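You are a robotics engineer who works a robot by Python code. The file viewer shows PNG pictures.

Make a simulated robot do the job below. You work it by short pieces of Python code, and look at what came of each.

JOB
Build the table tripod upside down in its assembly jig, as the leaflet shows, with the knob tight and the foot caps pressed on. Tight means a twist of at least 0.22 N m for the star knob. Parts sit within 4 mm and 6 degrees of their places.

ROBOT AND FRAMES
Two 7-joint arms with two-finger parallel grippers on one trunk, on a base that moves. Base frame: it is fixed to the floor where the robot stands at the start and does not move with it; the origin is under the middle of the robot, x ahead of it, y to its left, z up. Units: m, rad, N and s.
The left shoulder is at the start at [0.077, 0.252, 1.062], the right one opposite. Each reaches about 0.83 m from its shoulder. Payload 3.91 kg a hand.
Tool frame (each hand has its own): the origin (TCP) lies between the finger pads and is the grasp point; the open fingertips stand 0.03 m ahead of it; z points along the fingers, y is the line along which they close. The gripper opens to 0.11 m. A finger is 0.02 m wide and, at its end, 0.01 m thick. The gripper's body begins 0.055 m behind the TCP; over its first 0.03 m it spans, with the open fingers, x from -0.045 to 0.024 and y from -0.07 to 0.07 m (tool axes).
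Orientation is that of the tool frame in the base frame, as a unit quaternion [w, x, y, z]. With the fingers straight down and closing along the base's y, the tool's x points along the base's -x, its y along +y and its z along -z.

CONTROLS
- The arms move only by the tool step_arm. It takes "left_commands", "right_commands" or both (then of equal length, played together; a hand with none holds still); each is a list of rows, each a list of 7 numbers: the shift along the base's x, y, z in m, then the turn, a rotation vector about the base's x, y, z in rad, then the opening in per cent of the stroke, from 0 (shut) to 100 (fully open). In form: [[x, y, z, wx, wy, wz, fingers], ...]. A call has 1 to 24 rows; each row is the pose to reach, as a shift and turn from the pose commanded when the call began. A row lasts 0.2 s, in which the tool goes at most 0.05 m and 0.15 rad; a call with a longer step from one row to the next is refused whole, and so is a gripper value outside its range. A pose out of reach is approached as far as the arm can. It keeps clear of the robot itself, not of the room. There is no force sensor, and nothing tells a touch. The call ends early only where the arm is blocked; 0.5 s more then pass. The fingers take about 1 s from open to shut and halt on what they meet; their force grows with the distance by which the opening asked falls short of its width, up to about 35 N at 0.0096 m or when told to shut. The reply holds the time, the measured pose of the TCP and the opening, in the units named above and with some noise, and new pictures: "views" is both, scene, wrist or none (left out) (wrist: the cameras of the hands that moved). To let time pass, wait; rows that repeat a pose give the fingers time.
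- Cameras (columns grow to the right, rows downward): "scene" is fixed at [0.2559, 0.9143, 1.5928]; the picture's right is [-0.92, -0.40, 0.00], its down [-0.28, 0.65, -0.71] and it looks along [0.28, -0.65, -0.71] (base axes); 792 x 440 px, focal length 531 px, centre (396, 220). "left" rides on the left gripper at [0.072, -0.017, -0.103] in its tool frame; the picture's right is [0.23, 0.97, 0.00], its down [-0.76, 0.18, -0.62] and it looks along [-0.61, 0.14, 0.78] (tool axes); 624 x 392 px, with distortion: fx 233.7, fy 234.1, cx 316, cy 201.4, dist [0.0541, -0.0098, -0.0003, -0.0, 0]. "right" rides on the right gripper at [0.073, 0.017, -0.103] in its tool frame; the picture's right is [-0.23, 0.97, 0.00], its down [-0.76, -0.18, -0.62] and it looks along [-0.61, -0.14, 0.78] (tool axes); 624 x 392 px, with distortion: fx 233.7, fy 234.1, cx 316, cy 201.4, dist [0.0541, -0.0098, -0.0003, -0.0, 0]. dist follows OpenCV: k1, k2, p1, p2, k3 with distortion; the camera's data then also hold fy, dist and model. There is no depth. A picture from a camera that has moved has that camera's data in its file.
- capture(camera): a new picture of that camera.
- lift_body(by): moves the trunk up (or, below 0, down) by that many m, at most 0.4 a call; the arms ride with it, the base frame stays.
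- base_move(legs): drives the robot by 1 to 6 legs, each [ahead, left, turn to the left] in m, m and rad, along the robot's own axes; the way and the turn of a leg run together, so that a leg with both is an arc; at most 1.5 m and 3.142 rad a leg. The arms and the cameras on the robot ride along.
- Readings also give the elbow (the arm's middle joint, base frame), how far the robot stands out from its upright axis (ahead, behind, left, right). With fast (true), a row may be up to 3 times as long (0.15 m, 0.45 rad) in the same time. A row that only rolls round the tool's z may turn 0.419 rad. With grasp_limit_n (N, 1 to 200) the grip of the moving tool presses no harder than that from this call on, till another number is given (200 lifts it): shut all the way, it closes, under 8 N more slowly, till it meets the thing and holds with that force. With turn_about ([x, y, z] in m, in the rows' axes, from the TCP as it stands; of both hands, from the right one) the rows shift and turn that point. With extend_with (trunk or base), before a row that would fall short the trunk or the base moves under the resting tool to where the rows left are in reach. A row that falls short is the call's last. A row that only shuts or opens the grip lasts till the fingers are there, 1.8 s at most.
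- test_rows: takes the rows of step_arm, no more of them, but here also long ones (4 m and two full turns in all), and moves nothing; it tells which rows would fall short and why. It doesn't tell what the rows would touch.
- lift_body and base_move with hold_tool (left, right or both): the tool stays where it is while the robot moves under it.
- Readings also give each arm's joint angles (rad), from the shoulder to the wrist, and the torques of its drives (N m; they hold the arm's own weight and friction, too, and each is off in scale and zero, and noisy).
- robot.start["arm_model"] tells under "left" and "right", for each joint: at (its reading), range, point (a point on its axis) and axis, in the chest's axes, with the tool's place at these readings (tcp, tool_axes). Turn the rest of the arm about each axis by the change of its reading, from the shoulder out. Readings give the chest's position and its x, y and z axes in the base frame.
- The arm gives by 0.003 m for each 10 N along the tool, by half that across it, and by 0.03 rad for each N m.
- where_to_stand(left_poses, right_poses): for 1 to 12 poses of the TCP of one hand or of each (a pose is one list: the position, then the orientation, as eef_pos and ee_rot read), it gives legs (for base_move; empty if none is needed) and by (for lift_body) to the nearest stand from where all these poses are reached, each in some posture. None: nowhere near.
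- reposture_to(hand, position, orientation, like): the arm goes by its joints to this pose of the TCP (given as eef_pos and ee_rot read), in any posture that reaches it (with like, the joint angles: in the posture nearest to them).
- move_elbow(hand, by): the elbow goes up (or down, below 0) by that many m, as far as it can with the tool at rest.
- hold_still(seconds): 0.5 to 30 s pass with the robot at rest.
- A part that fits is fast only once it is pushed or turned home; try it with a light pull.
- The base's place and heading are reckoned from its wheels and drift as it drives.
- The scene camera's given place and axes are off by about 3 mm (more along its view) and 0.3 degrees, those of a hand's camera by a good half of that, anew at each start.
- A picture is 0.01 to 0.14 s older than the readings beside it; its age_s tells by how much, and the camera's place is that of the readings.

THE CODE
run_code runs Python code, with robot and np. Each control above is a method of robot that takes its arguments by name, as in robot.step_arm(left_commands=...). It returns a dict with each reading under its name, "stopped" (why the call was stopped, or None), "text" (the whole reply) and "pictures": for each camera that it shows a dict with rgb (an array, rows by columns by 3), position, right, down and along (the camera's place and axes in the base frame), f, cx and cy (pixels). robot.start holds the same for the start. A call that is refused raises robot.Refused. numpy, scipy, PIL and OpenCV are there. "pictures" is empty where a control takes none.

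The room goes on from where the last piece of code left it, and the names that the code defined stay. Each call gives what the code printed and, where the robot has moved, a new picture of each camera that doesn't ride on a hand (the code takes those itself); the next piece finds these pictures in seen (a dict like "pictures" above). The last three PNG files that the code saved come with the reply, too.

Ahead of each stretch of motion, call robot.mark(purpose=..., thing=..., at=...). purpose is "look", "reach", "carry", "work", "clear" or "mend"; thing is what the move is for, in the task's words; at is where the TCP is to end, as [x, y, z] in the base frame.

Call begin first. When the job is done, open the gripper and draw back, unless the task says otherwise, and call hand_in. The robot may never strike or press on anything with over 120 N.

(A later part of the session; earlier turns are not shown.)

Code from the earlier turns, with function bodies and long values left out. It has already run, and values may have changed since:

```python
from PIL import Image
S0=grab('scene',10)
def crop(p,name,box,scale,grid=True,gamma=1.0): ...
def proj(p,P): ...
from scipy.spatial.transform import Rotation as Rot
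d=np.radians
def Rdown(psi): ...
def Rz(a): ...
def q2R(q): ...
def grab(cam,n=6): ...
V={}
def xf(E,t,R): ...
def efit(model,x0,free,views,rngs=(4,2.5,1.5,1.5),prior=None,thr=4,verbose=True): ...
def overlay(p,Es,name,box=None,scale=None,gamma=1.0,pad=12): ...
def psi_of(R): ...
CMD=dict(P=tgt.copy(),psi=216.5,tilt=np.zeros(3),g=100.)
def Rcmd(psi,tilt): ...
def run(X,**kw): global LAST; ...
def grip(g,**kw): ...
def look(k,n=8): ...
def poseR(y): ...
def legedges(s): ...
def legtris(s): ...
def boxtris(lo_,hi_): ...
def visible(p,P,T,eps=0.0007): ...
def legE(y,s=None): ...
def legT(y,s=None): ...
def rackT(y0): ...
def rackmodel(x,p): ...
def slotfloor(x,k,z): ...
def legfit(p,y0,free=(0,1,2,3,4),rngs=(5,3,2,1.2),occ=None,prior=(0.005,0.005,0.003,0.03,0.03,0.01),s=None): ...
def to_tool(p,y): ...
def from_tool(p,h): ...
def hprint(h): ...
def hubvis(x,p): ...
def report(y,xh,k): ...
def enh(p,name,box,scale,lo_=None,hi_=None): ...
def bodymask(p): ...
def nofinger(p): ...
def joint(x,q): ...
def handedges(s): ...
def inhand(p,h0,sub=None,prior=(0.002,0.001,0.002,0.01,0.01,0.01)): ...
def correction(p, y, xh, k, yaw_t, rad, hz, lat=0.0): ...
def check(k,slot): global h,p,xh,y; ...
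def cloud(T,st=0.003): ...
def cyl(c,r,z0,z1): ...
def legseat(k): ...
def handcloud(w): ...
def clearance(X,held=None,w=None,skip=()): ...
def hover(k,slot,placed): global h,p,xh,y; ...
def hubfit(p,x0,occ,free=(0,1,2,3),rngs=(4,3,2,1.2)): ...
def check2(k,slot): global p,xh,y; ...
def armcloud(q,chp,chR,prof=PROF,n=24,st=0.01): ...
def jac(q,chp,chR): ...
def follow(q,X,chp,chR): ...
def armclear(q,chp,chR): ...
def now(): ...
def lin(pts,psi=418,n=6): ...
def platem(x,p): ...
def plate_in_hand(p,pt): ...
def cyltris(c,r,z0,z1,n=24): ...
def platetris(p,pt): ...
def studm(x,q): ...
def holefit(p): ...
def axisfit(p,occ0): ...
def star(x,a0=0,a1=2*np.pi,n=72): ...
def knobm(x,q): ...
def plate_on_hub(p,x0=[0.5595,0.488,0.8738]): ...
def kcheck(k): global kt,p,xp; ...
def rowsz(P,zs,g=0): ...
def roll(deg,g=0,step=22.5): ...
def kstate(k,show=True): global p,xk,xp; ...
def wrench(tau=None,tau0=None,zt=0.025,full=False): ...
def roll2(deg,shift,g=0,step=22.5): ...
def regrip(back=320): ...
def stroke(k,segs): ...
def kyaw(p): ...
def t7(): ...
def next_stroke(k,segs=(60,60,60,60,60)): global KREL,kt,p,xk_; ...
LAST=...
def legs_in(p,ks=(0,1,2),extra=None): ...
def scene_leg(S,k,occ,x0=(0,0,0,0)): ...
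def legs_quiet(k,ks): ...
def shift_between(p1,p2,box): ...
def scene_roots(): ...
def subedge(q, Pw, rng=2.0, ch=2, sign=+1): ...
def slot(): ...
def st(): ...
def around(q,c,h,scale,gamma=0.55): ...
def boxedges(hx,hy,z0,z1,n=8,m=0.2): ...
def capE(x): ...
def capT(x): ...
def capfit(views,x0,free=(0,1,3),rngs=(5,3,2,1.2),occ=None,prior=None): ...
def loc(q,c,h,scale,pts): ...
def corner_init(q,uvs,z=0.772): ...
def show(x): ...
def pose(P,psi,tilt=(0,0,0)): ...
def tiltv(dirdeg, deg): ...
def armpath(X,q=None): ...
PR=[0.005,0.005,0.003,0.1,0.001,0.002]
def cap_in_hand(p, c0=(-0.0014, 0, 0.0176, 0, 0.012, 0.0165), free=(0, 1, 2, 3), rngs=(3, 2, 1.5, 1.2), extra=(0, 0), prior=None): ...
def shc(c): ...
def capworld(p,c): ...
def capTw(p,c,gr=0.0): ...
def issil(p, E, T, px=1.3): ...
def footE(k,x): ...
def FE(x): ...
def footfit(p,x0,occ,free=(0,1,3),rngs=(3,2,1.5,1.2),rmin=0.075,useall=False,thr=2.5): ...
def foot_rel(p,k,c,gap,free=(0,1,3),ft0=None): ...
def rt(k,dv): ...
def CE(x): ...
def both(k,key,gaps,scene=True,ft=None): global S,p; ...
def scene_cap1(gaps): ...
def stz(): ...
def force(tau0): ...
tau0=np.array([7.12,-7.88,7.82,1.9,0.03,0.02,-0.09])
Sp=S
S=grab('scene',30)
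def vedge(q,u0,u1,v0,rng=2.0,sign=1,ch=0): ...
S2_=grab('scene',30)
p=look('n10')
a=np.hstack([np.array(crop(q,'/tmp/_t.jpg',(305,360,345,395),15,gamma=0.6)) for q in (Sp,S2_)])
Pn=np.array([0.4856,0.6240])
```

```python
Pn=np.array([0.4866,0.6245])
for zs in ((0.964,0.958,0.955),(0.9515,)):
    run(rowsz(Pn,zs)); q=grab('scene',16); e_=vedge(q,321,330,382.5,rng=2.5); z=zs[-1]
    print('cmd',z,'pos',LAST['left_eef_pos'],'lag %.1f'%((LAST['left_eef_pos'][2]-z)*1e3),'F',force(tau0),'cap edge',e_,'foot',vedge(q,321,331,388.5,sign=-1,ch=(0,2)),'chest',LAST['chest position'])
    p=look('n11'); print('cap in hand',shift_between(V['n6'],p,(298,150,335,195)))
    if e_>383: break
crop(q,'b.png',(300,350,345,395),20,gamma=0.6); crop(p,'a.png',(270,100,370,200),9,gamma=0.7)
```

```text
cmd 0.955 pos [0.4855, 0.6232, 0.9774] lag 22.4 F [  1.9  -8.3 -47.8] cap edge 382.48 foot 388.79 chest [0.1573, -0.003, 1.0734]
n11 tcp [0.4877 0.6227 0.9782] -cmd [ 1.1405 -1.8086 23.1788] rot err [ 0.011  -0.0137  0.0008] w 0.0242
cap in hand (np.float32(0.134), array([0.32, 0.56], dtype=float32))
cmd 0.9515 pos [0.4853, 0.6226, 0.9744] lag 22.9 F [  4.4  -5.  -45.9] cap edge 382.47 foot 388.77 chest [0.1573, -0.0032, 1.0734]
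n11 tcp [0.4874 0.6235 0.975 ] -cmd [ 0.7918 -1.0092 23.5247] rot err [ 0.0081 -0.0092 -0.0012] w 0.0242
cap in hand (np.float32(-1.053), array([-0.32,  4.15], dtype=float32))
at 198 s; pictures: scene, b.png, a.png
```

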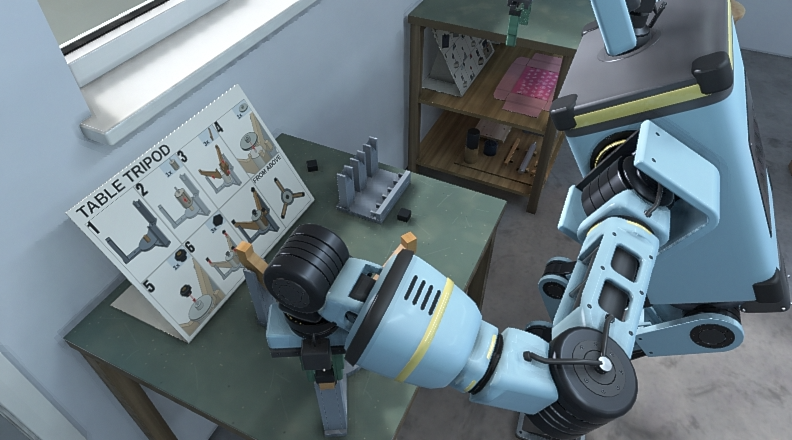

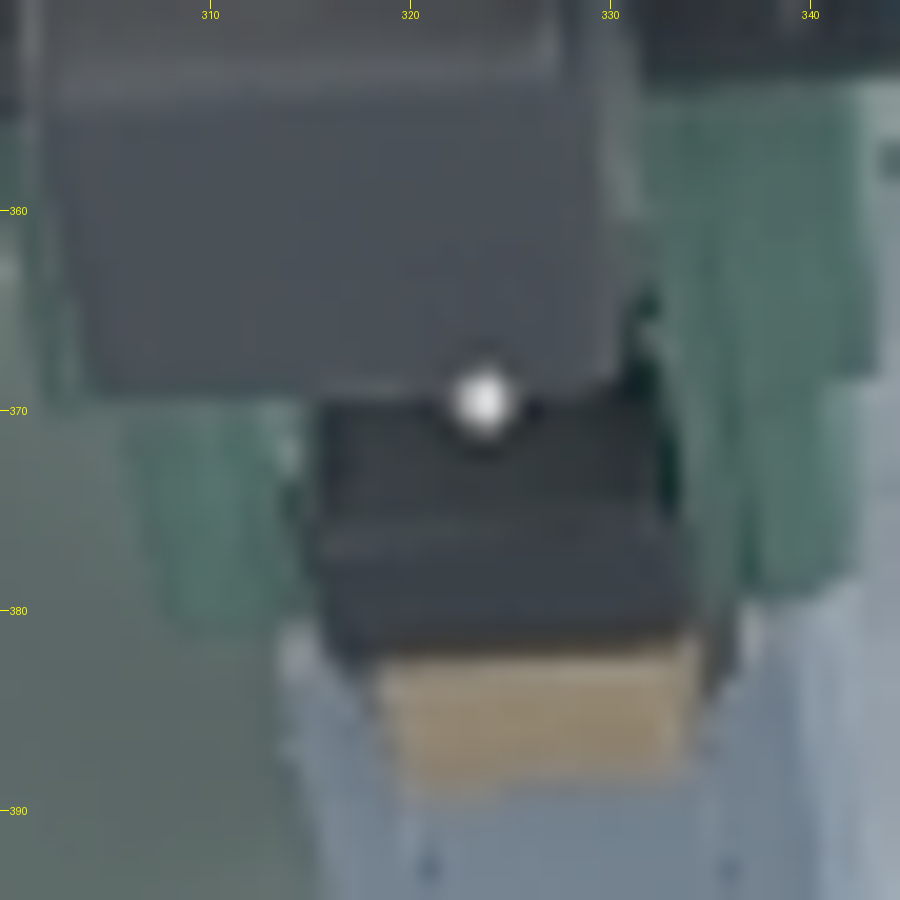

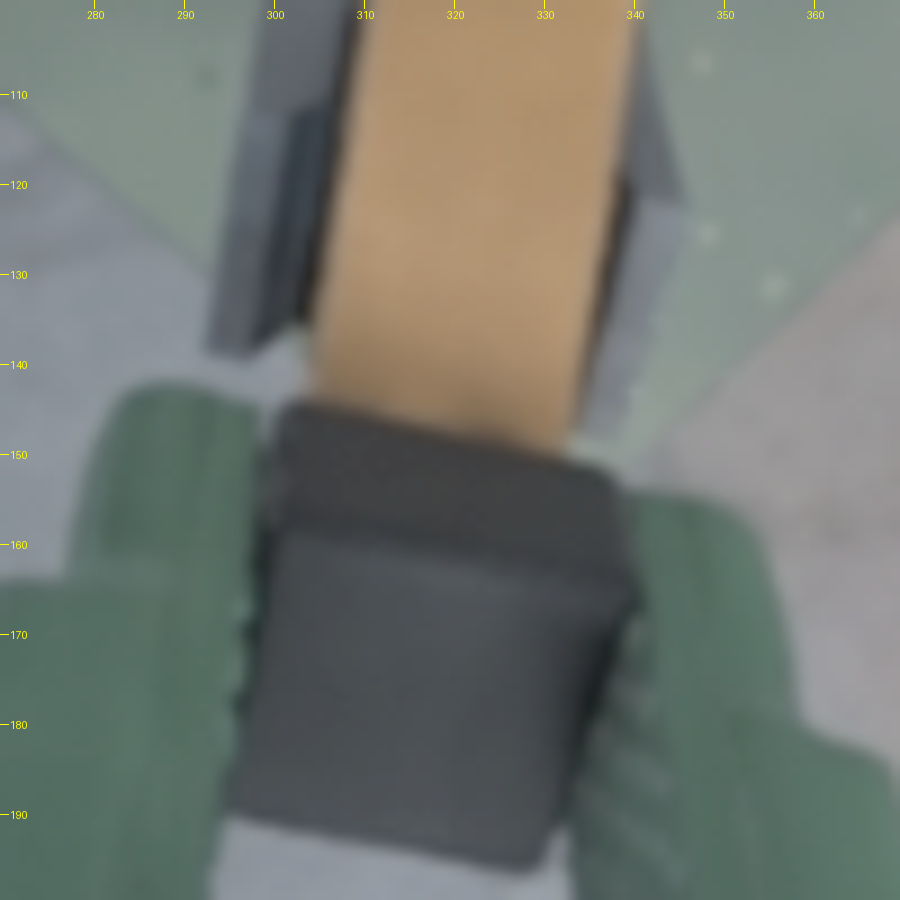

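```python
Pn=np.array([0.4863,0.6239])
run(rowsz(Pn,(0.963,0.9735))); stz(); print(force(tau0))
run(rowsz(Pn,(0.9735,0.9735)),grasp_limit_n=2.5); stz(); print(force(tau0))
p0=look('n12'); q=grab('scene',16); print('cap edge',vedge(q,321,330,382.5,rng=2.5),'foot',vedge(q,321,331,388.5,sign=-1,ch=(0,2)))
run(rowsz(Pn,(0.976,0.9785))); stz(); print(force(tau0))
p=look('n13'); q=grab('scene',16); print('cap edge',vedge(q,321,330,382,rng=2.5),'foot',vedge(q,321,331,388.5,sign=-1,ch=(0,2)))
print('cap in hand',shift_between(p0,p,(300,150,333,198)))
a=np.hstack([np.array(crop(V[k],'/tmp/_t.jpg',(280,105,355,205),7,gamma=0.7)) for k in ('n12','n13')]); Image.fromarray(a).save('a.png')
```

```text
cmd z 0.9735 pos [0.4859, 0.624, 0.9752] lag 1.7 tau [6.53, -6.93, 7.74, 0.35, -0.5, 0.07, -0.15] w 0.0242
[ 0.6  4.7 -1.2]
cmd z 0.9735 pos [0.4858, 0.6245, 0.9752] lag 1.7 tau [6.39, -5.34, 7.91, 1.34, -0.48, 0.2, -0.22] w 0.0248
[-4.   3.1 -0.2]
n12 tcp [0.4879 0.6234 0.9743] -cmd [ 1.6221 -0.514   0.7859] rot err [-0.0043  0.0006  0.0035] w 0.0248
cap edge 382.6 foot 388.78
cmd z 0.9785 pos [0.4859, 0.6251, 0.9774] lag -1.1 tau [7.93, -7.07, 8.18, 1.19, -0.12, 0.27, -0.13] w 0.0248
[-1.7  2.2  2.2]
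n13 tcp [0.4877 0.6234 0.9772] -cmd [ 1.3665 -0.4848 -1.3037] rot err [-0.003  -0.0008  0.0016] w 0.0248
cap edge 381.34 foot 388.71
cap in hand (np.float32(-0.029), array([ 0.05, -0.01], dtype=float32))
at 200 s; pictures: scene, a.png
```

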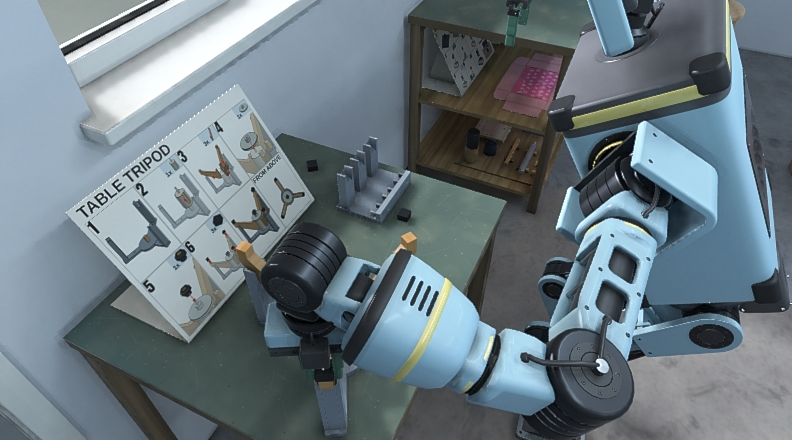

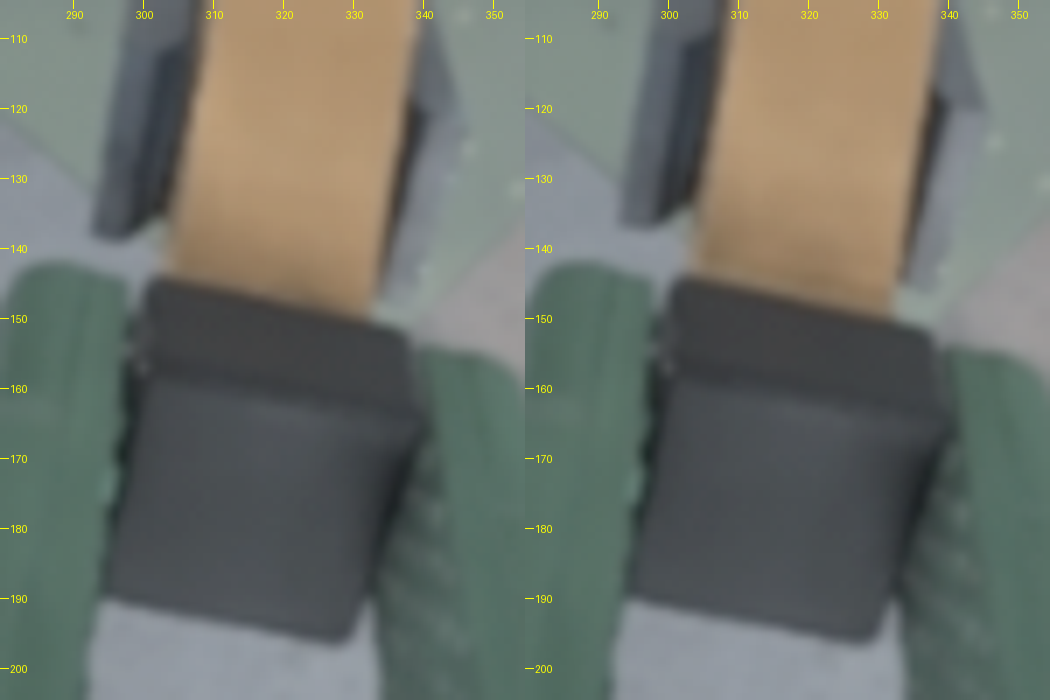

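```python
S=grab('scene',60)
crop(S0,'a.png',(185,185,315,300),9,gamma=1.0)
# which saved hand views see the leaflet's lower right panels closest
tgt=np.array([0.82,0.33,0.81]); L=[]
for k,q in V.items():
    dv=tgt-np.array(q['position']); z=dv@np.array(q['along'])
    if z<0.03: continue
    uv=proj(q,tgt[None])[0]
    if 15<uv[0]<610 and 10<uv[1]<(200 if uv[0]<500 else 260): L.append((round(float(z),3),round(float(np.linalg.norm(dv)),3),k,uv.round(0).tolist()))
L.sort(); print(L[:25])
```

```text
[(0.255, 0.393, 'e8', [605.0, 174.0]), (0.257, 0.395, 'k0', [603.0, 176.0]), (0.264, 0.372, 'e4', [545.0, 122.0]), (0.269, 0.404, 'e7', [589.0, 164.0]), (0.277, 0.408, 'e6', [579.0, 163.0]), (0.282, 0.413, 'e5', [575.0, 162.0]), (0.289, 0.404, 'i0', [553.0, 211.0]), (0.29, 0.404, 'j0', [551.0, 212.0])]
at 200 s; pictures: a.png
```

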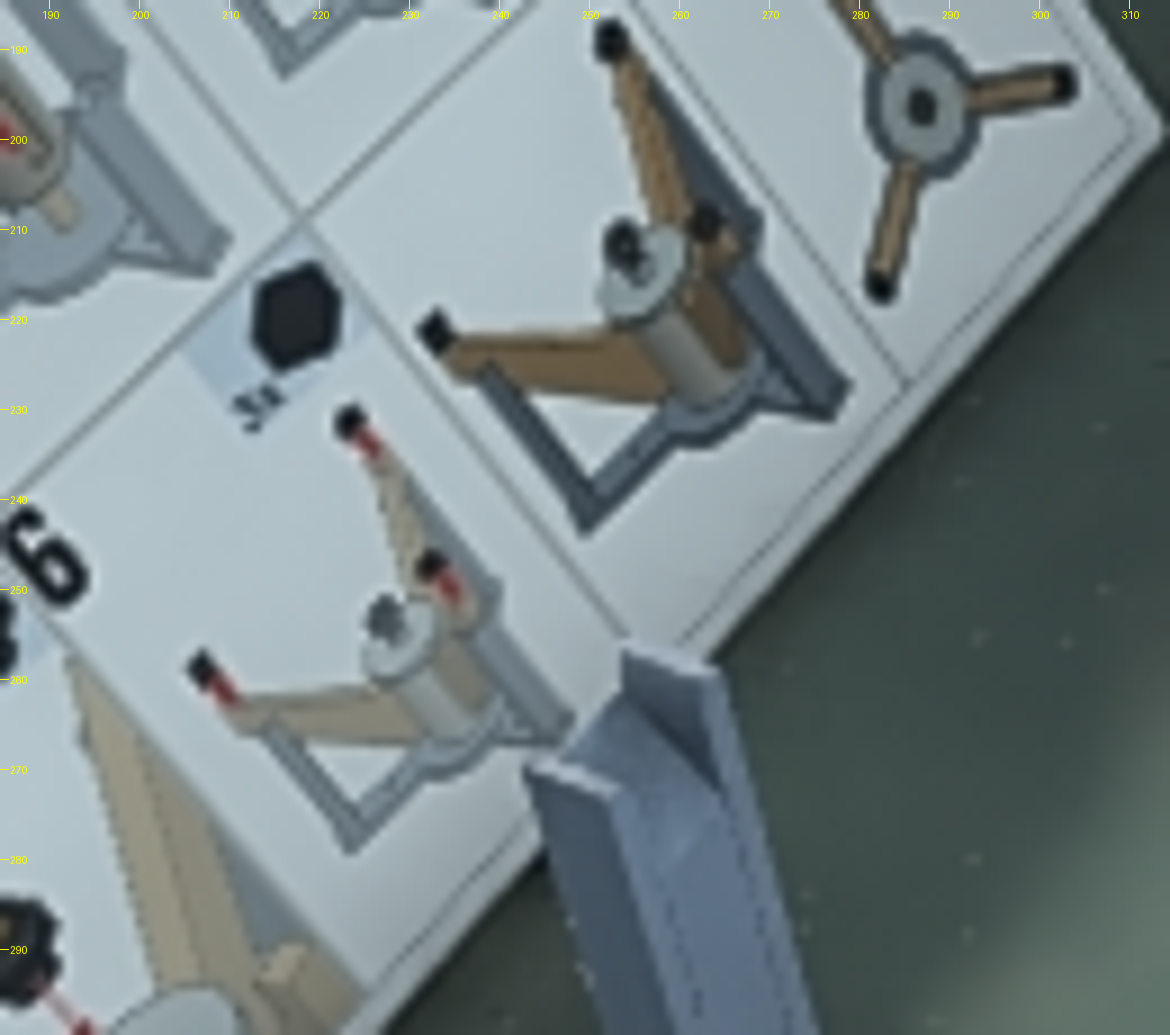

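```python
robot.mark(purpose='work',thing='foot cap',at=[0.4852,0.6262,0.9915])
grip(31,grasp_limit_n=200)
q=grab('scene',16); print('after opening: cap edge',vedge(q,321,330,382,rng=2.5),'foot',vedge(q,321,331,388.5,sign=-1,ch=(0,2)))
p=look('n14'); print('cap in hand',shift_between(V['n13'],p,(303,150,333,198)))
crop(p,'a.png',(270,100,370,205),8,gamma=0.7)
```

```text
width 0.0338
after opening: cap edge 381.9 foot 388.7
n14 tcp [0.4877 0.6234 0.9774] -cmd [ 1.3954 -0.4873 -1.1184] rot err [-0.003  -0.0011  0.0016] w 0.0338
cap in hand (np.float32(-1.094), array([-0.75, -2.39], dtype=float32))
at 201 s; pictures: scene, a.png
```

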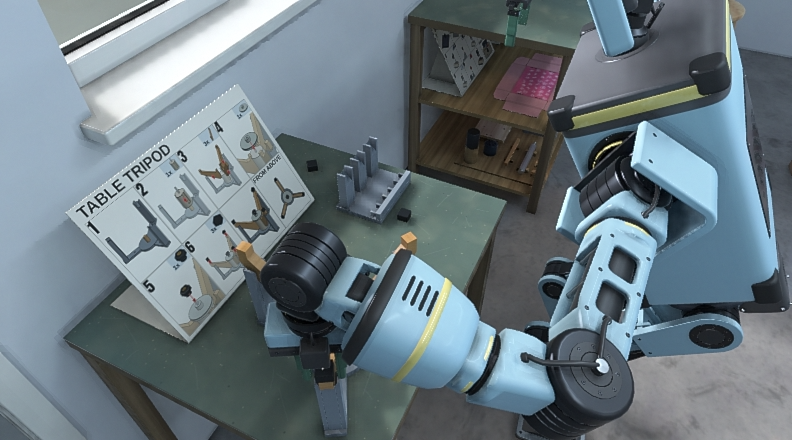

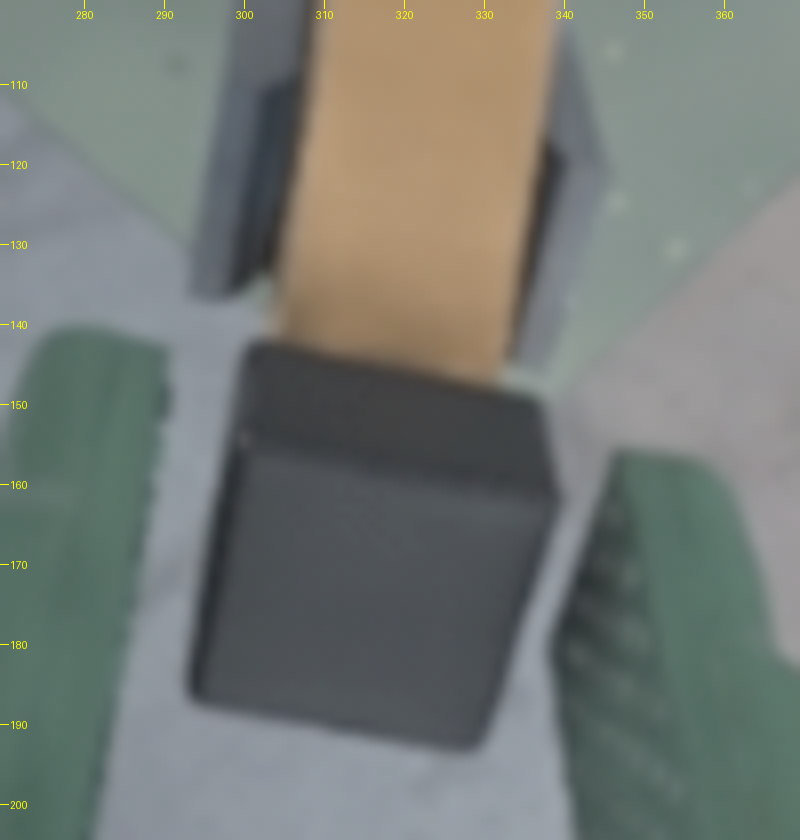

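```python
pn=nofinger(p)
xc=capfit([pn],np.r_[0.4862,0.6265,p['tcp'][2]-0.0185,d(27.3),0.0123,0.0175],free=(0,1,2,3),rngs=(4,3,2,1.2),prior=PR); ct=p['R'].T@(xc[:3]-p['tcp']); print(show(xc),'in tool',(ct*1000).round(1))
Pp=np.array(LAST['left_eef_pos'][:2])+(p['R']@np.r_[ct[0],ct[1]-0.0003,0])[:2]; print(Pp)
run(np.array([np.r_[0.4862,0.6242,0.990,297.1,31,0,0,0],np.r_[Pp,1.001,297.1,31,0,0,0],np.r_[Pp,1.001,297.1,0,0,0,0],np.r_[Pp,0.996,297.1,0,0,0,0]])); stz()
tau1=np.array(LAST['left_joint torques'])
def rep():
    q=grab('scene',16); e_=vedge(q,321,330,382.8,rng=2.5); z=CMD['P'][2]
    print('cmd %.4f'%z,'pos',LAST['left_eef_pos'],'lag %.1f'%((LAST['left_eef_pos'][2]-z)*1e3),'F',force(tau1),'cap edge',e_,'foot',vedge(q,321,331,388.5,sign=-1,ch=(0,2)),'w',LAST['left_gripper_width']); return q
q=rep(); p=look('n15'); crop(p,'a.png',(270,100,370,205),8,gamma=0.7); crop(q,'b.png',(300,350,345,395),20,gamma=0.6)
```

```text
([0.4862, 0.6266, 0.9591], np.float64(28.6), np.float64(24.6), np.float64(17.5)) in tool [-3.6 -0.2 18.3]
[0.4848 0.6285]
cmd z 0.9960 pos [0.484, 0.6275, 0.9957] lag -0.3 tau [7.49, -6.82, 7.69, 1.7, 0.07, 0.02, -0.12] w 0.0002
cmd 0.9960 pos [0.484, 0.6275, 0.9957] lag -0.3 F [0. 0. 0.] cap edge 381.9 foot 388.7 w 0.0002
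n15 tcp [0.4852 0.628  0.9967] -cmd [ 0.4283 -0.4291  0.7313] rot err [-0.0039 -0.0011  0.0032] w 0.0002
at 203 s; pictures: scene, a.png, b.png
```

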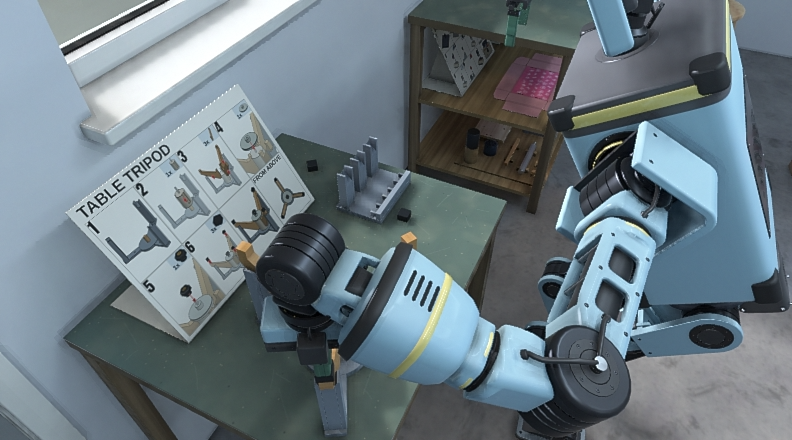

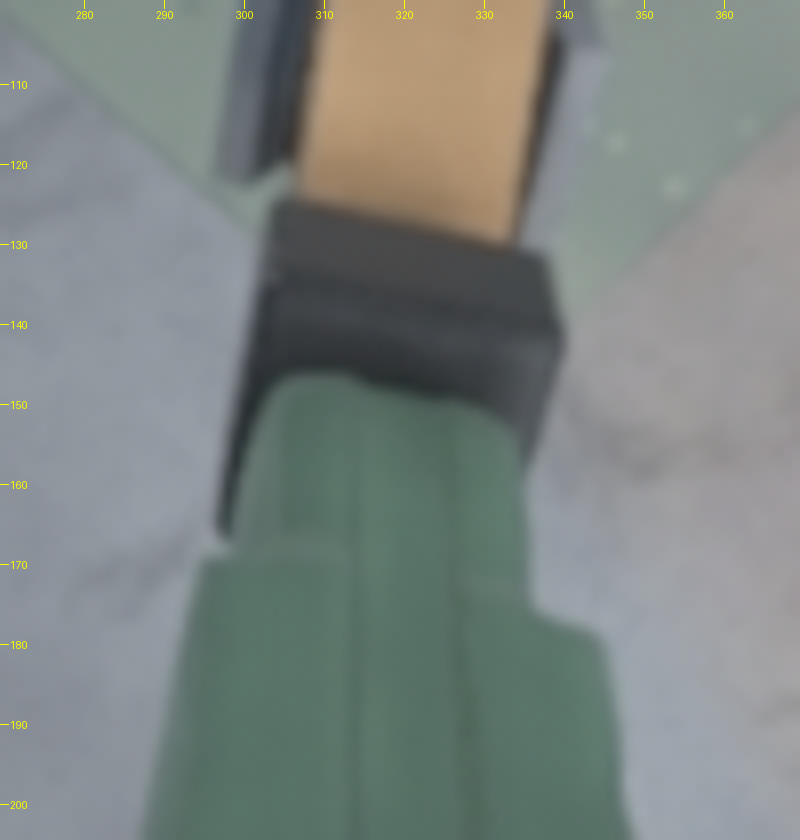

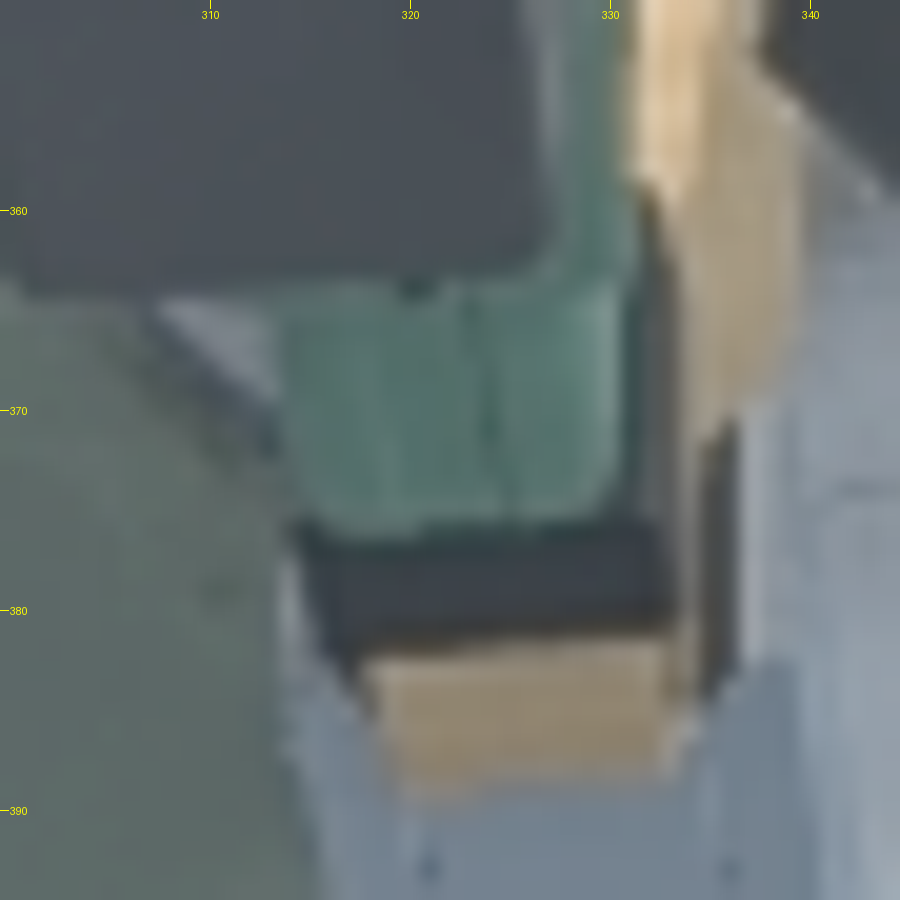

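```python
Pp=np.array([0.4862,0.6262])
for zs in ((0.992,0.988),(0.984,0.981),(0.977,0.973)):
    run(rowsz(Pp,zs)); q=rep()
p=look('n16'); crop(p,'a.png',(270,100,370,205),8,gamma=0.7); crop(q,'b.png',(300,350,345,395),20,gamma=0.6)
```

```text
cmd 0.9880 pos [0.4864, 0.627, 0.9918] lag 3.8 F [  3.1  -2.8 -11.2] cap edge 382.44 foot 388.77 w 0.0002
cmd 0.9810 pos [0.4862, 0.6267, 0.9917] lag 10.7 F [  1.7  -7.4 -26.6] cap edge 382.47 foot 388.76 w 0.0002
cmd 0.9730 pos [0.4854, 0.6273, 0.9919] lag 18.9 F [  1.5  -8.5 -40.1] cap edge 382.49 foot 388.8 w 0.0002
n16 tcp [0.4856 0.6266 0.9919] -cmd [-0.5633  0.4331 18.9037] rot err [ 0.0126 -0.0151  0.0034] w 0.0002
at 205 s; pictures: scene, a.png, b.png
```

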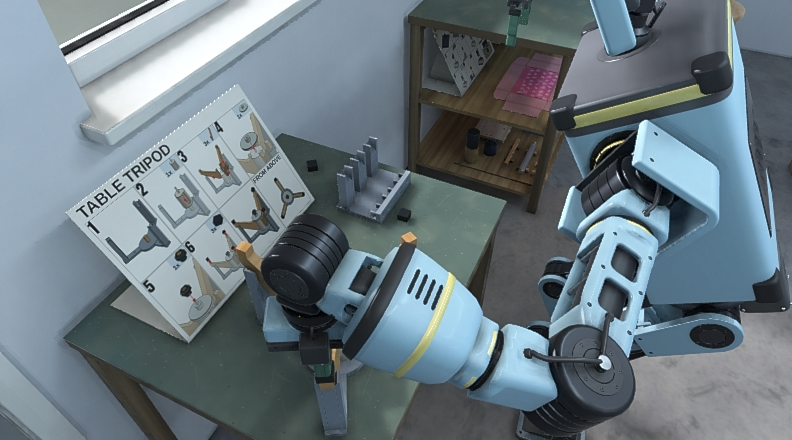

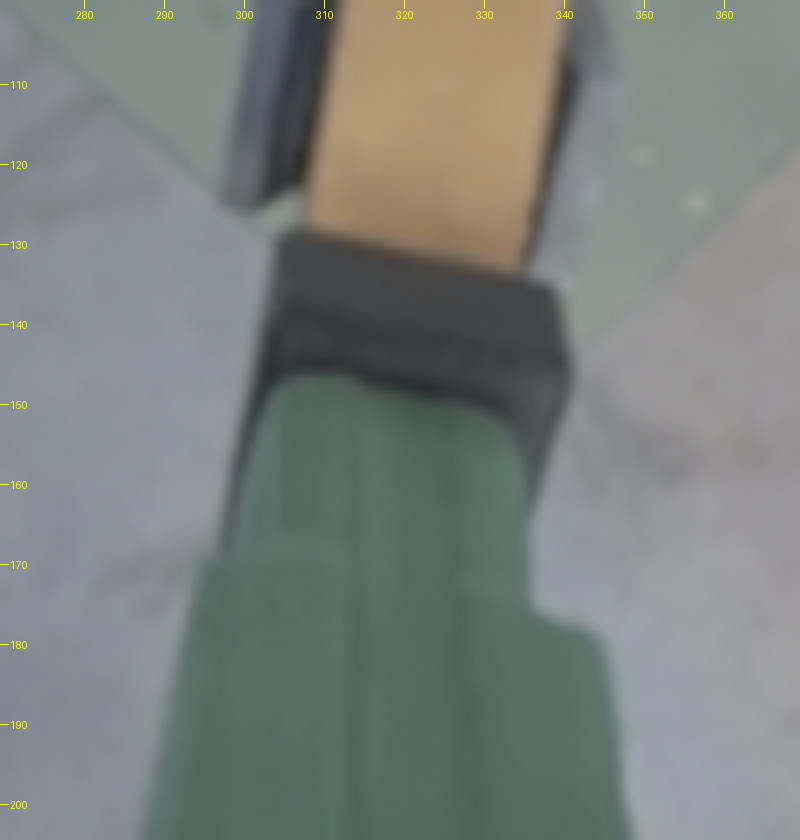

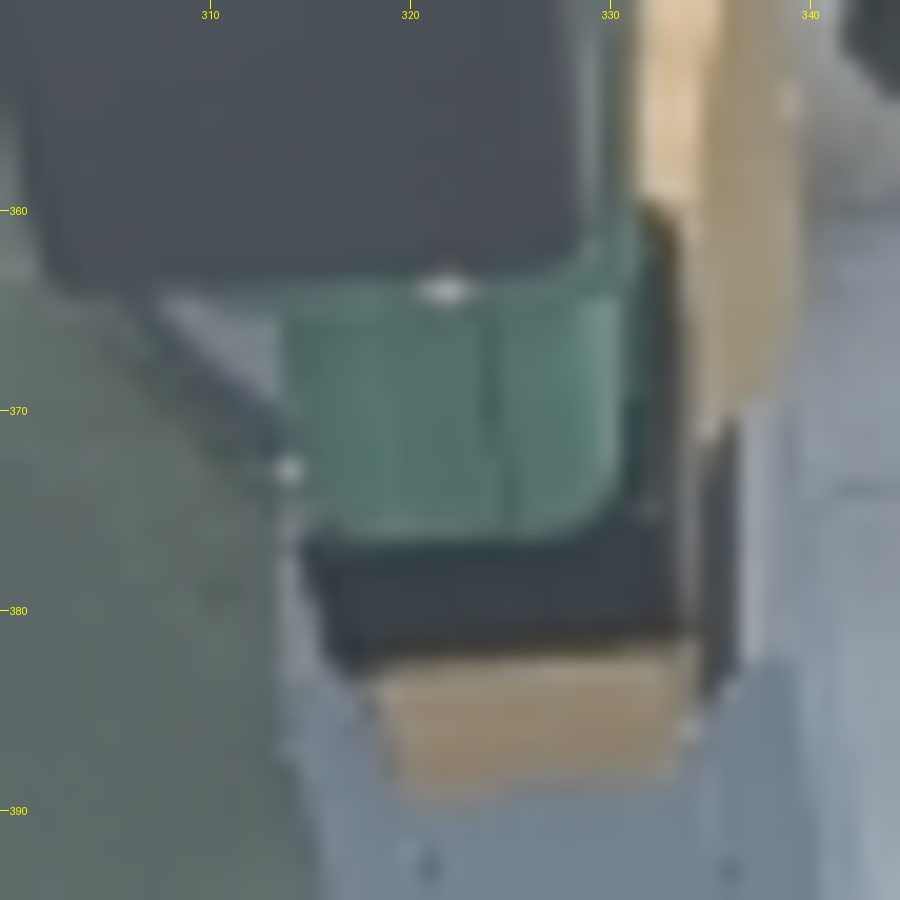

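```python
Pp=np.array([0.4868,0.6272])
run(rowsz(Pp,(0.969,0.966,0.9635))); q=rep()
p=look('n17'); crop(p,'a.png',(270,100,370,205),8,gamma=0.7)
```

```text
!!!! STOP stopped in row 3 (left hand): the arm was blocked; the commanded pose is now the measured one
   time_s: 205.9
   left_eef_pos: [0.4885, 0.6276, 0.9925]
   left_ee_rot: [-0.01, 0.853, -0.521, 0.002]
   left_gripper_width: 0.0002
   left_joint angles: [2.532, 1.588, -1.597, 1.548, -1.599, 1.932, -1.143]
   left_joint torques: [4.5, -6.17, 5.09, 1.36, 0.19, 0.05, -0.16]
   left_elbow: [0.2025, 0.5851, 1.0696]
   left joints allow a turn about the tool's z of: [1.745, -4.014]
   chest position: [0.1602, -0.0009, 1.072]
   stopped in row 3 (left hand): the arm was blocked; the commanded pose is now the measured one
Traceback (most recent call last):
  File "code142", line 2, in <module>
    run(rowsz(Pp,(0.969,0.966,0.9635))); q=rep()
    ~~~^^^^^^^^^^^^^^^^^^^^^^^^^^^^^^^^
  File "code19", line 39, in run
    print('!!!! STOP',r['stopped']); brief(r); raise RuntimeError('stopped')
                                               ^^^^^^^^^^^^^^^^^^^^^^^^^^^^^
RuntimeError: stopped
at 206 s; pictures: scene
```

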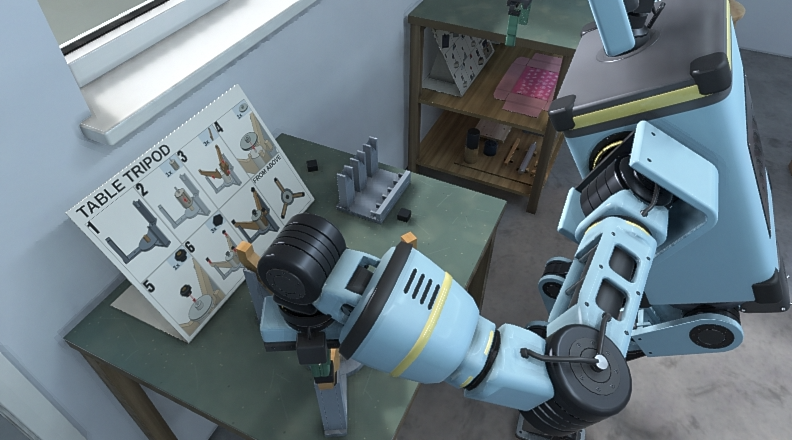

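```python
print(LAST['text'])
Rm=q2R(LAST['left_ee_rot']); ps=psi_of(Rm)%360
tl=Rot.from_matrix(Rm@Rdown(d(ps)).T).as_rotvec(); print(ps,tl)
CMD.update(P=np.array(LAST['left_eef_pos']),psi=float(ps),tilt=tl,g=0.0)
q=rep(); p=look('n17'); crop(p,'a.png',(270,100,370,205),8,gamma=0.7); crop(q,'b.png',(300,350,345,395),20,gamma=0.6)
```

```text
time_s: 205.9
left_eef_pos: [0.4885, 0.6276, 0.9925]
left_ee_rot: [-0.01, 0.853, -0.521, 0.002]
left_gripper_width: 0.0002
left_joint angles: [2.532, 1.588, -1.597, 1.548, -1.599, 1.932, -1.143]
left_joint torques: [4.5, -6.17, 5.09, 1.36, 0.19, 0.05, -0.16]
left_elbow: [0.2025, 0.5851, 1.0696]
right_eef_pos: [0.4727, -0.304, 1.0433]
right_ee_rot: [0.001, 0.001, 1.0, 0.0]
right_gripper_width: 0.11
right_joint angles: [2.489, 1.166, -1.374, 2.194, -1.134, 1.901, -2.026]
right_joint torques: [11.48, -5.9, 7.36, -2.86, 0.01, -0.06, -0.28]
right_elbow: [0.3252, -0.548, 1.1222]
left joints allow a turn about the tool's z of: [1.745, -4.014]
trunk travel left (down, up): [-0.325, 0.189]
robot x, y, heading: [0.102, 0.0028, 0.002]
stands out: [0.458, 0.312, 0.679, 0.617]
chest position: [0.1602, -0.0009, 1.072]
chest axes: [[0.846, -0.0016, -0.5331], [0.0024, 1.0, 0.001], [0.5331, -0.0021, 0.846]]
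stopped in row 3 (left hand): the arm was blocked; the commanded pose is now the measured one
297.1718929262293 [ 0.015  -0.0138 -0.0001]
cmd 0.9925 pos [0.4885, 0.6276, 0.9925] lag 0.0 F [ 1.4 -0.1 -9.1] cap edge 382.47 foot 388.73 w 0.0002
n17 tcp [0.489  0.6273 0.9926] -cmd [ 0.5313 -0.254   0.0587] rot err [-0.0024  0.0021 -0.0002] w 0.0002
at 206 s; pictures: a.png, b.png
```

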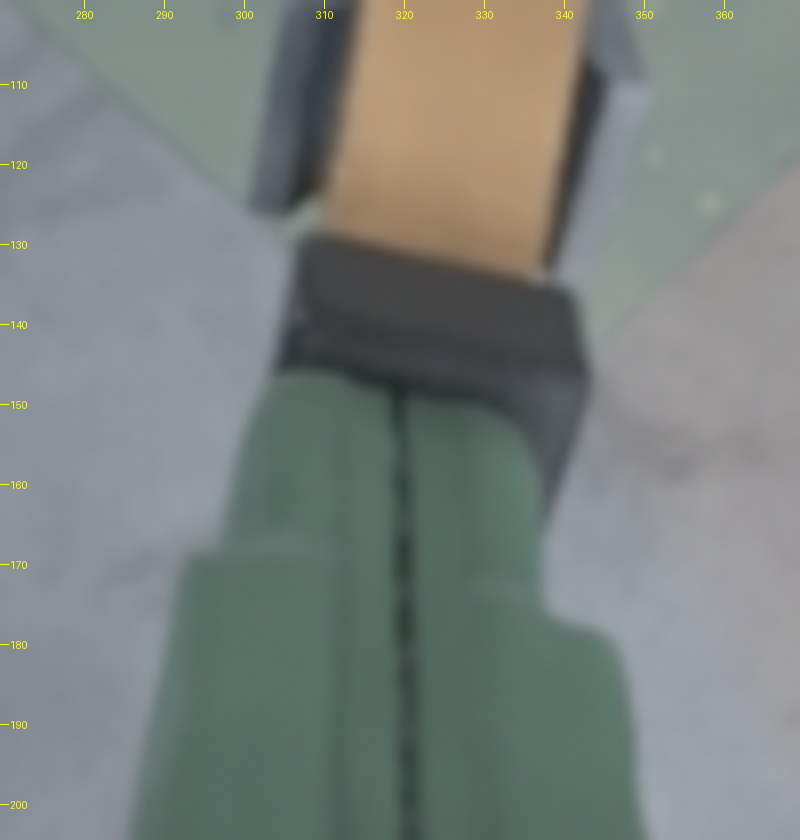

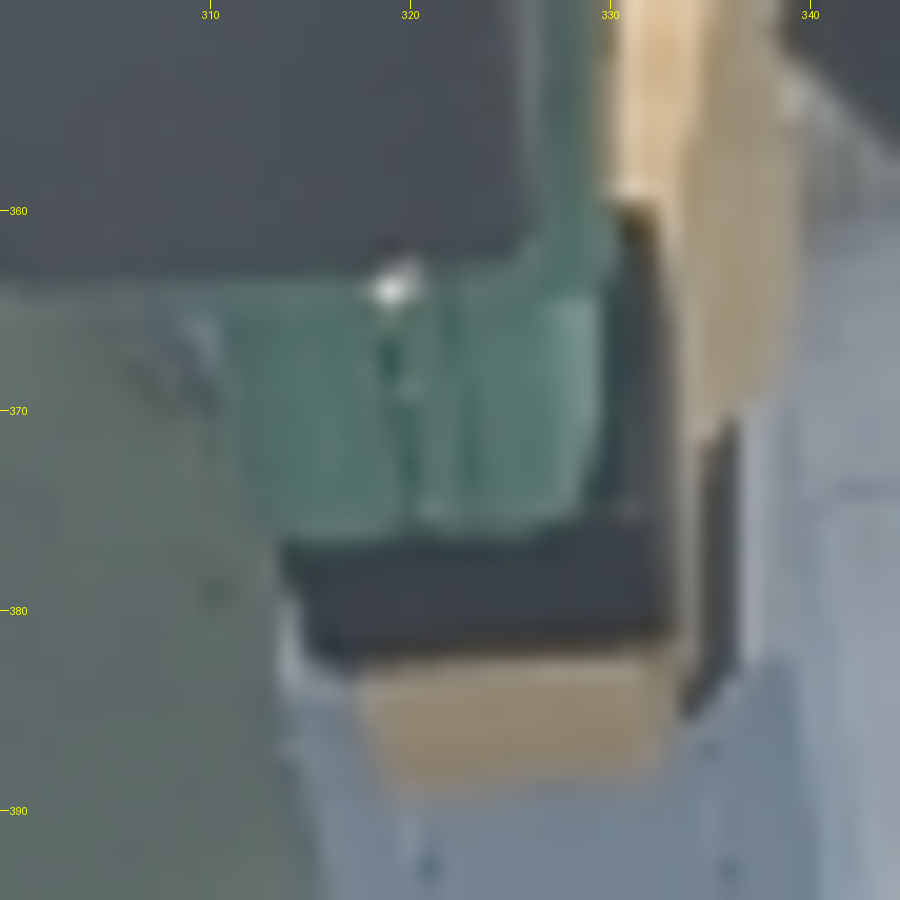

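```python
robot.mark(purpose='work',thing='foot cap',at=[0.4868,0.6255,0.985])
P1=np.array([0.4872,0.6258])
run(np.array([np.r_[0.4880,0.6270,0.9975,297.15,0,0.007,-0.007,0],np.r_[P1,1.001,297.1,10,0,0,0],np.r_[P1,1.001,297.1,29,0,0,0]])); stz()
print('rot err',Rot.from_matrix(q2R(LAST['left_ee_rot'])@Rcmd(CMD['psi'],CMD['tilt']).T).as_rotvec())
q=rep(); p=look('n18'); pn=nofinger(p)
xc=capfit([pn],np.r_[p['tcp'][:2]+[-0.0005,0.002],p['tcp'][2]-(LAST['left_eef_pos'][2]-0.9918)-0.0325,d(27.3),0.0123,0.0175],free=(0,1,3),rngs=(4,3,2,1.2),prior=PR); ct=p['R'].T@(xc[:3]-p['tcp']); print(show(xc),'in tool',(ct*1000).round(1))
overlay(pn,capE(xc)[pn['csel']],'a.png',box=(270,100,370,205),gamma=0.7)
```

```text
cmd z 1.0010 pos [0.4866, 0.6271, 0.9987] lag -2.3 tau [8.0, -6.19, 8.08, 1.9, 0.01, 0.19, -0.09] w 0.0319
rot err [ 0.0007 -0.0027 -0.0005]
cmd 1.0010 pos [0.4866, 0.6271, 0.9987] lag -2.3 F [-2.2 -0.1  1.8] cap edge 382.47 foot 388.73 w 0.0319
n18 tcp [0.488  0.6272 0.9978] -cmd [ 0.7983  1.3741 -3.2159] rot err [ 0.0017 -0.0024  0.0021] w 0.0319
([0.487, 0.6268, 0.9584], np.float64(28.3), np.float64(24.6), np.float64(17.5)) in tool [-0.1  1.1 39.4]
at 207 s; pictures: scene, a.png
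```

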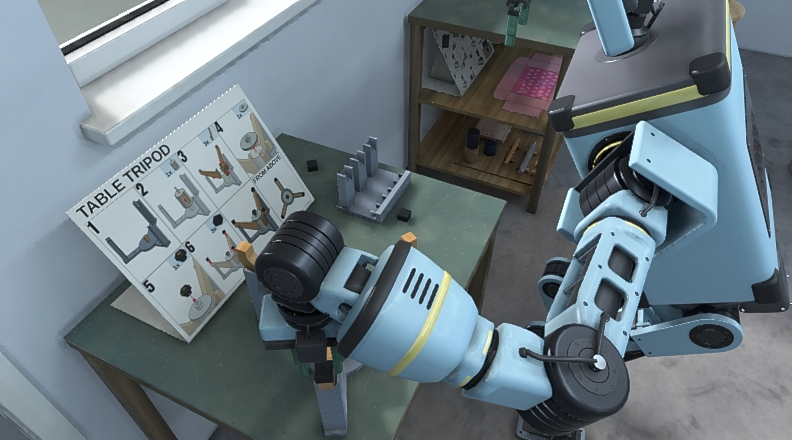

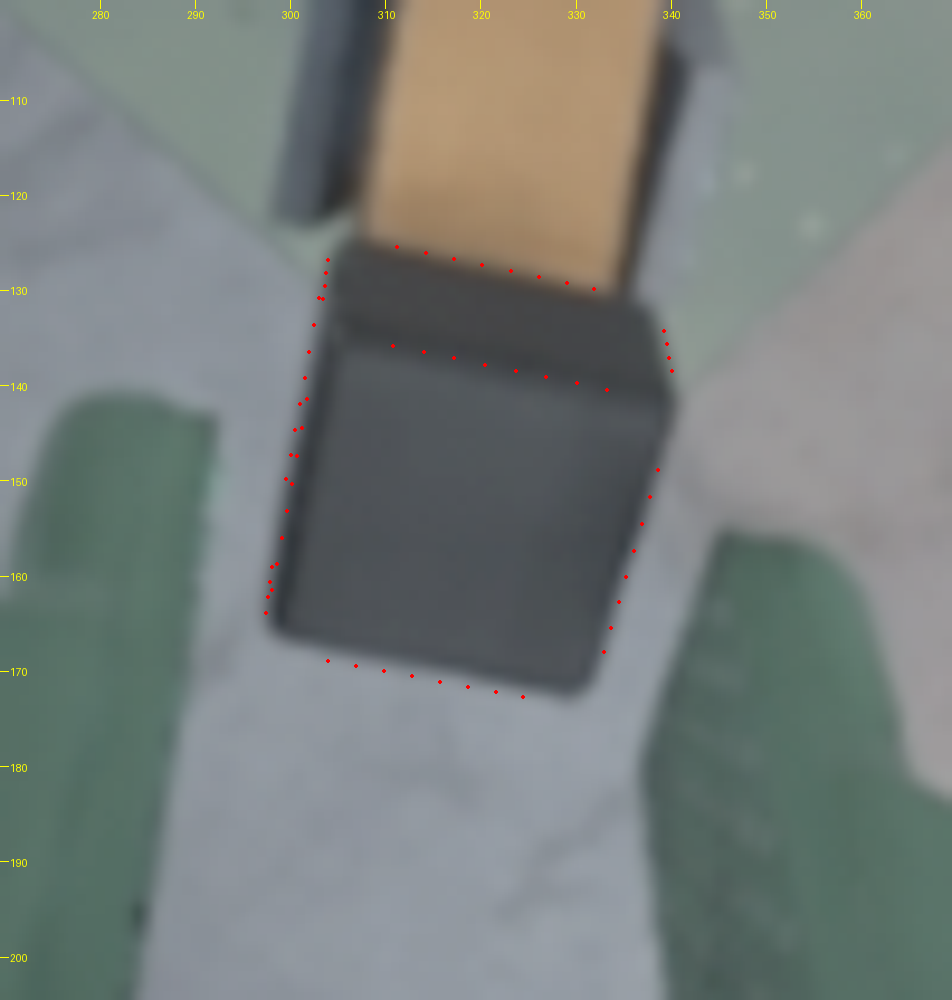

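```python
CMD['P']=np.array([0.4870,0.6266,0.9992])
P1=np.array([0.4862,0.6263])
run(np.array([np.r_[P1,z,297.1,29,0,0,0] for z in (0.992,0.984,0.981)])); 
grip(0,grasp_limit_n=1.0); stz(); q=rep(); p0=look('n19')
run(rowsz(P1,(0.984,0.987))); q=rep(); p=look('n20')
print('cap in hand',shift_between(p0,p,(303,140,333,195)))
a=np.hstack([np.array(crop(V[k],'/tmp/_t.jpg',(280,105,355,205),7,gamma=0.7)) for k in ('n19','n20')]); Image.fromarray(a).save('a.png')
```

```text
width 0.0251
cmd z 0.9810 pos [0.4863, 0.6268, 0.9803] lag -0.7 tau [7.33, -5.66, 7.96, 1.52, 0.02, 0.02, -0.16] w 0.0251
cmd 0.9810 pos [0.4863, 0.6268, 0.9803] lag -0.7 F [-2.   1.1  0.5] cap edge 382.47 foot 388.76 w 0.0251
n19 tcp [0.4868 0.6271 0.9804] -cmd [ 0.6008  0.7732 -0.5881] rot err [-0.0001 -0.0018  0.0046] w 0.0251
cmd 0.9870 pos [0.4846, 0.626, 0.984] lag -3.0 F [-0.4  0.8  1. ] cap edge 380.62 foot 388.76 w 0.0251
n20 tcp [0.4875 0.6263 0.9873] -cmd [ 1.2739 -0.0211  0.2525] rot err [ 0.003  -0.0025  0.0027] w 0.0251
cap in hand (np.float32(-0.054), array([-0.23,  0.08], dtype=float32))
at 210 s; pictures: scene, a.png
```

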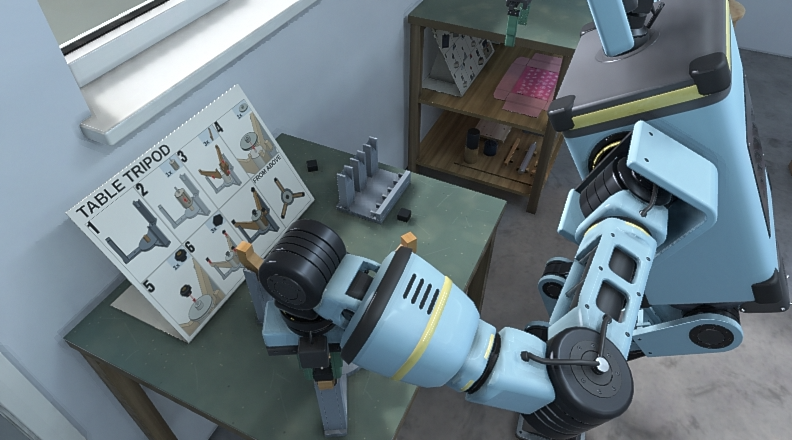

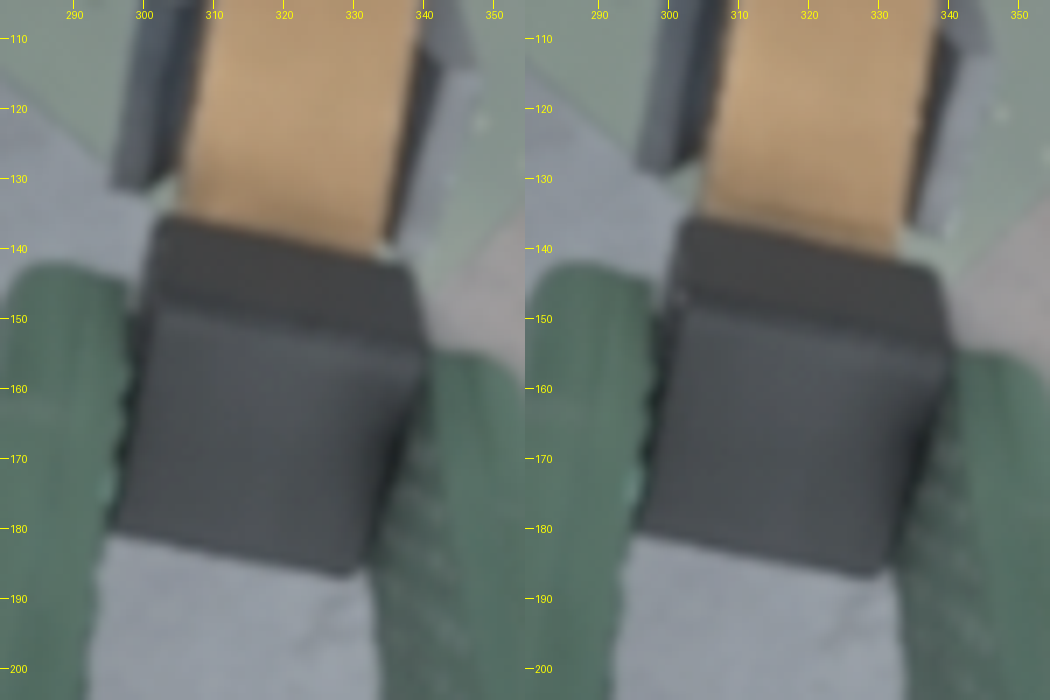

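```python
def rbox_sil(q,c,yaw,hx,hy,h,r,n=10,m=0.15,Rm=None):
    Rm=Rz(yaw) if Rm is None else Rm
    E=xf(boxedges(hx-r,hy-r,-h+r,-r,n=n,m=m),np.array(c),Rm); o=np.array(q['position']); cen=np.array(c)-Rm[:,2]*h/2
    D=E[:,:3]-o; D/=np.linalg.norm(D,axis=1)[:,None]; N=np.cross(E[:,3:],D); N/=np.linalg.norm(N,axis=1)[:,None]
    N*=np.sign(((E[:,:3]-cen)*N).sum(1))[:,None]
    L=(E[:,:3]-cen)@Rm; Nl=N@Rm; El=E[:,3:]@Rm
    ok=np.all((np.sign(L)*Nl>-1e-6)|(abs(El)>0.9),axis=1)
    return np.hstack([E[:,:3]+r*N,E[:,3:]]),ok
VS=[('e0',nofinger(V['e0']),[0.5839,0.203,0.7745,d(14)]),('e1',nofinger(V['e1']),[0.5865,0.2018,0.7745,d(14)]),('e2',nofinger(V['e2']),[0.587,0.2015,0.7745,d(14)]),('n0',nofinger(V['n0']),[0.5862,0.2051,0.7745,d(13.4)]),('n1',nofinger(V['n1']),[0.5846,0.2061,0.7745,d(13)]),('n14',nofinger(V['n14']),[0.4862,0.6266,0.9591,d(28.6)]),('n18',nofinger(V['n18']),[0.487,0.6268,0.9584,d(28.3)])]
# x axis of the model (yaw ~14 deg) is the gripped direction
for r_ in (0.0005,0.001,0.0015,0.002):
    print('r',r_)
    for k,q,x0 in VS:
        x=np.r_[x0,0.01255,0.01255,0.0178]
        for rg in ((4,3),(2,1.2)):
            ok=rbox_sil(q,x[:3],*x[3:],r_)[1]
            x=efit(lambda x,q:rbox_sil(q,x[:3],*x[3:],r_)[0][ok],x,[0,1,2,3,5,6],[q],rngs=rg,prior=[0.01,0.01,0.01,0.1,0.001,0.004,0.004],verbose=False)
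        print('  ',k,'other width %.2f height %.2f'%(x[5]*2000,x[6]*1000),'z %.4f'%x[2],'yaw %.1f'%np.degrees(x[3]))
        if k=='e2' and r_==0.001: overlay(q,rbox_sil(q,x[:3],*x[3:],r_)[0][ok],'a.png',gamma=0.55)
        if k=='n18' and r_==0.001: overlay(q,rbox_sil(q,x[:3],*x[3:],r_)[0][ok],'b.png',gamma=0.55)
```

```text
r 0.0005
   e0 other width 26.05 height 14.35 z 0.7686 yaw 13.8
   e1 other width 24.28 height 17.73 z 0.7713 yaw 13.8
   e2 other width 24.26 height 17.84 z 0.7721 yaw 13.6
   n0 other width 23.37 height 20.05 z 0.7720 yaw 13.2
   n1 other width 20.50 height 22.22 z 0.7811 yaw 13.6
   n14 other width 24.18 height 18.80 z 0.9568 yaw 27.9
   n18 other width 24.36 height 19.24 z 0.9549 yaw 27.4
r 0.001
   e0 other width 26.23 height 14.09 z 0.7706 yaw 13.9
   e1 other width 24.37 height 17.78 z 0.7728 yaw 13.9
   e2 other width 24.39 height 17.93 z 0.7735 yaw 13.7
   n0 other width 23.65 height 19.72 z 0.7730 yaw 13.3
   n1 other width 20.95 height 21.78 z 0.7817 yaw 13.6
   n14 other width 24.49 height 18.72 z 0.9573 yaw 27.9
   n18 other width 24.68 height 19.00 z 0.9555 yaw 27.4
r 0.0015
   e0 other width 26.41 height 13.91 z 0.7725 yaw 13.9
   e1 other width 24.50 height 17.84 z 0.7743 yaw 14.0
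   e2 other width 24.49 height 18.01 z 0.7748 yaw 13.7
   n0 other width 23.95 height 19.37 z 0.7740 yaw 13.5
   n1 other width 21.24 height 21.71 z 0.7823 yaw 13.7
   n14 other width 24.81 height 18.62 z 0.9579 yaw 27.9
   n18 other width 25.00 height 18.75 z 0.9562 yaw 27.5
r 0.002
   e0 other width 26.60 height 13.73 z 0.7744 yaw 13.9
   e1 other width 24.64 height 17.94 z 0.7756 yaw 13.9
   e2 other width 24.46 height 18.08 z 0.7762 yaw 13.6
   n0 other width 24.28 height 19.25 z 0.7744 yaw 13.3
   n1 other width 21.72 height 21.15 z 0.7831 yaw 13.8
   n14 other width 25.12 height 18.54 z 0.9584 yaw 27.9
   n18 other width 25.32 height 18.48 z 0.9569 yaw 27.5
at 210 s; pictures: a.png, b.png
```

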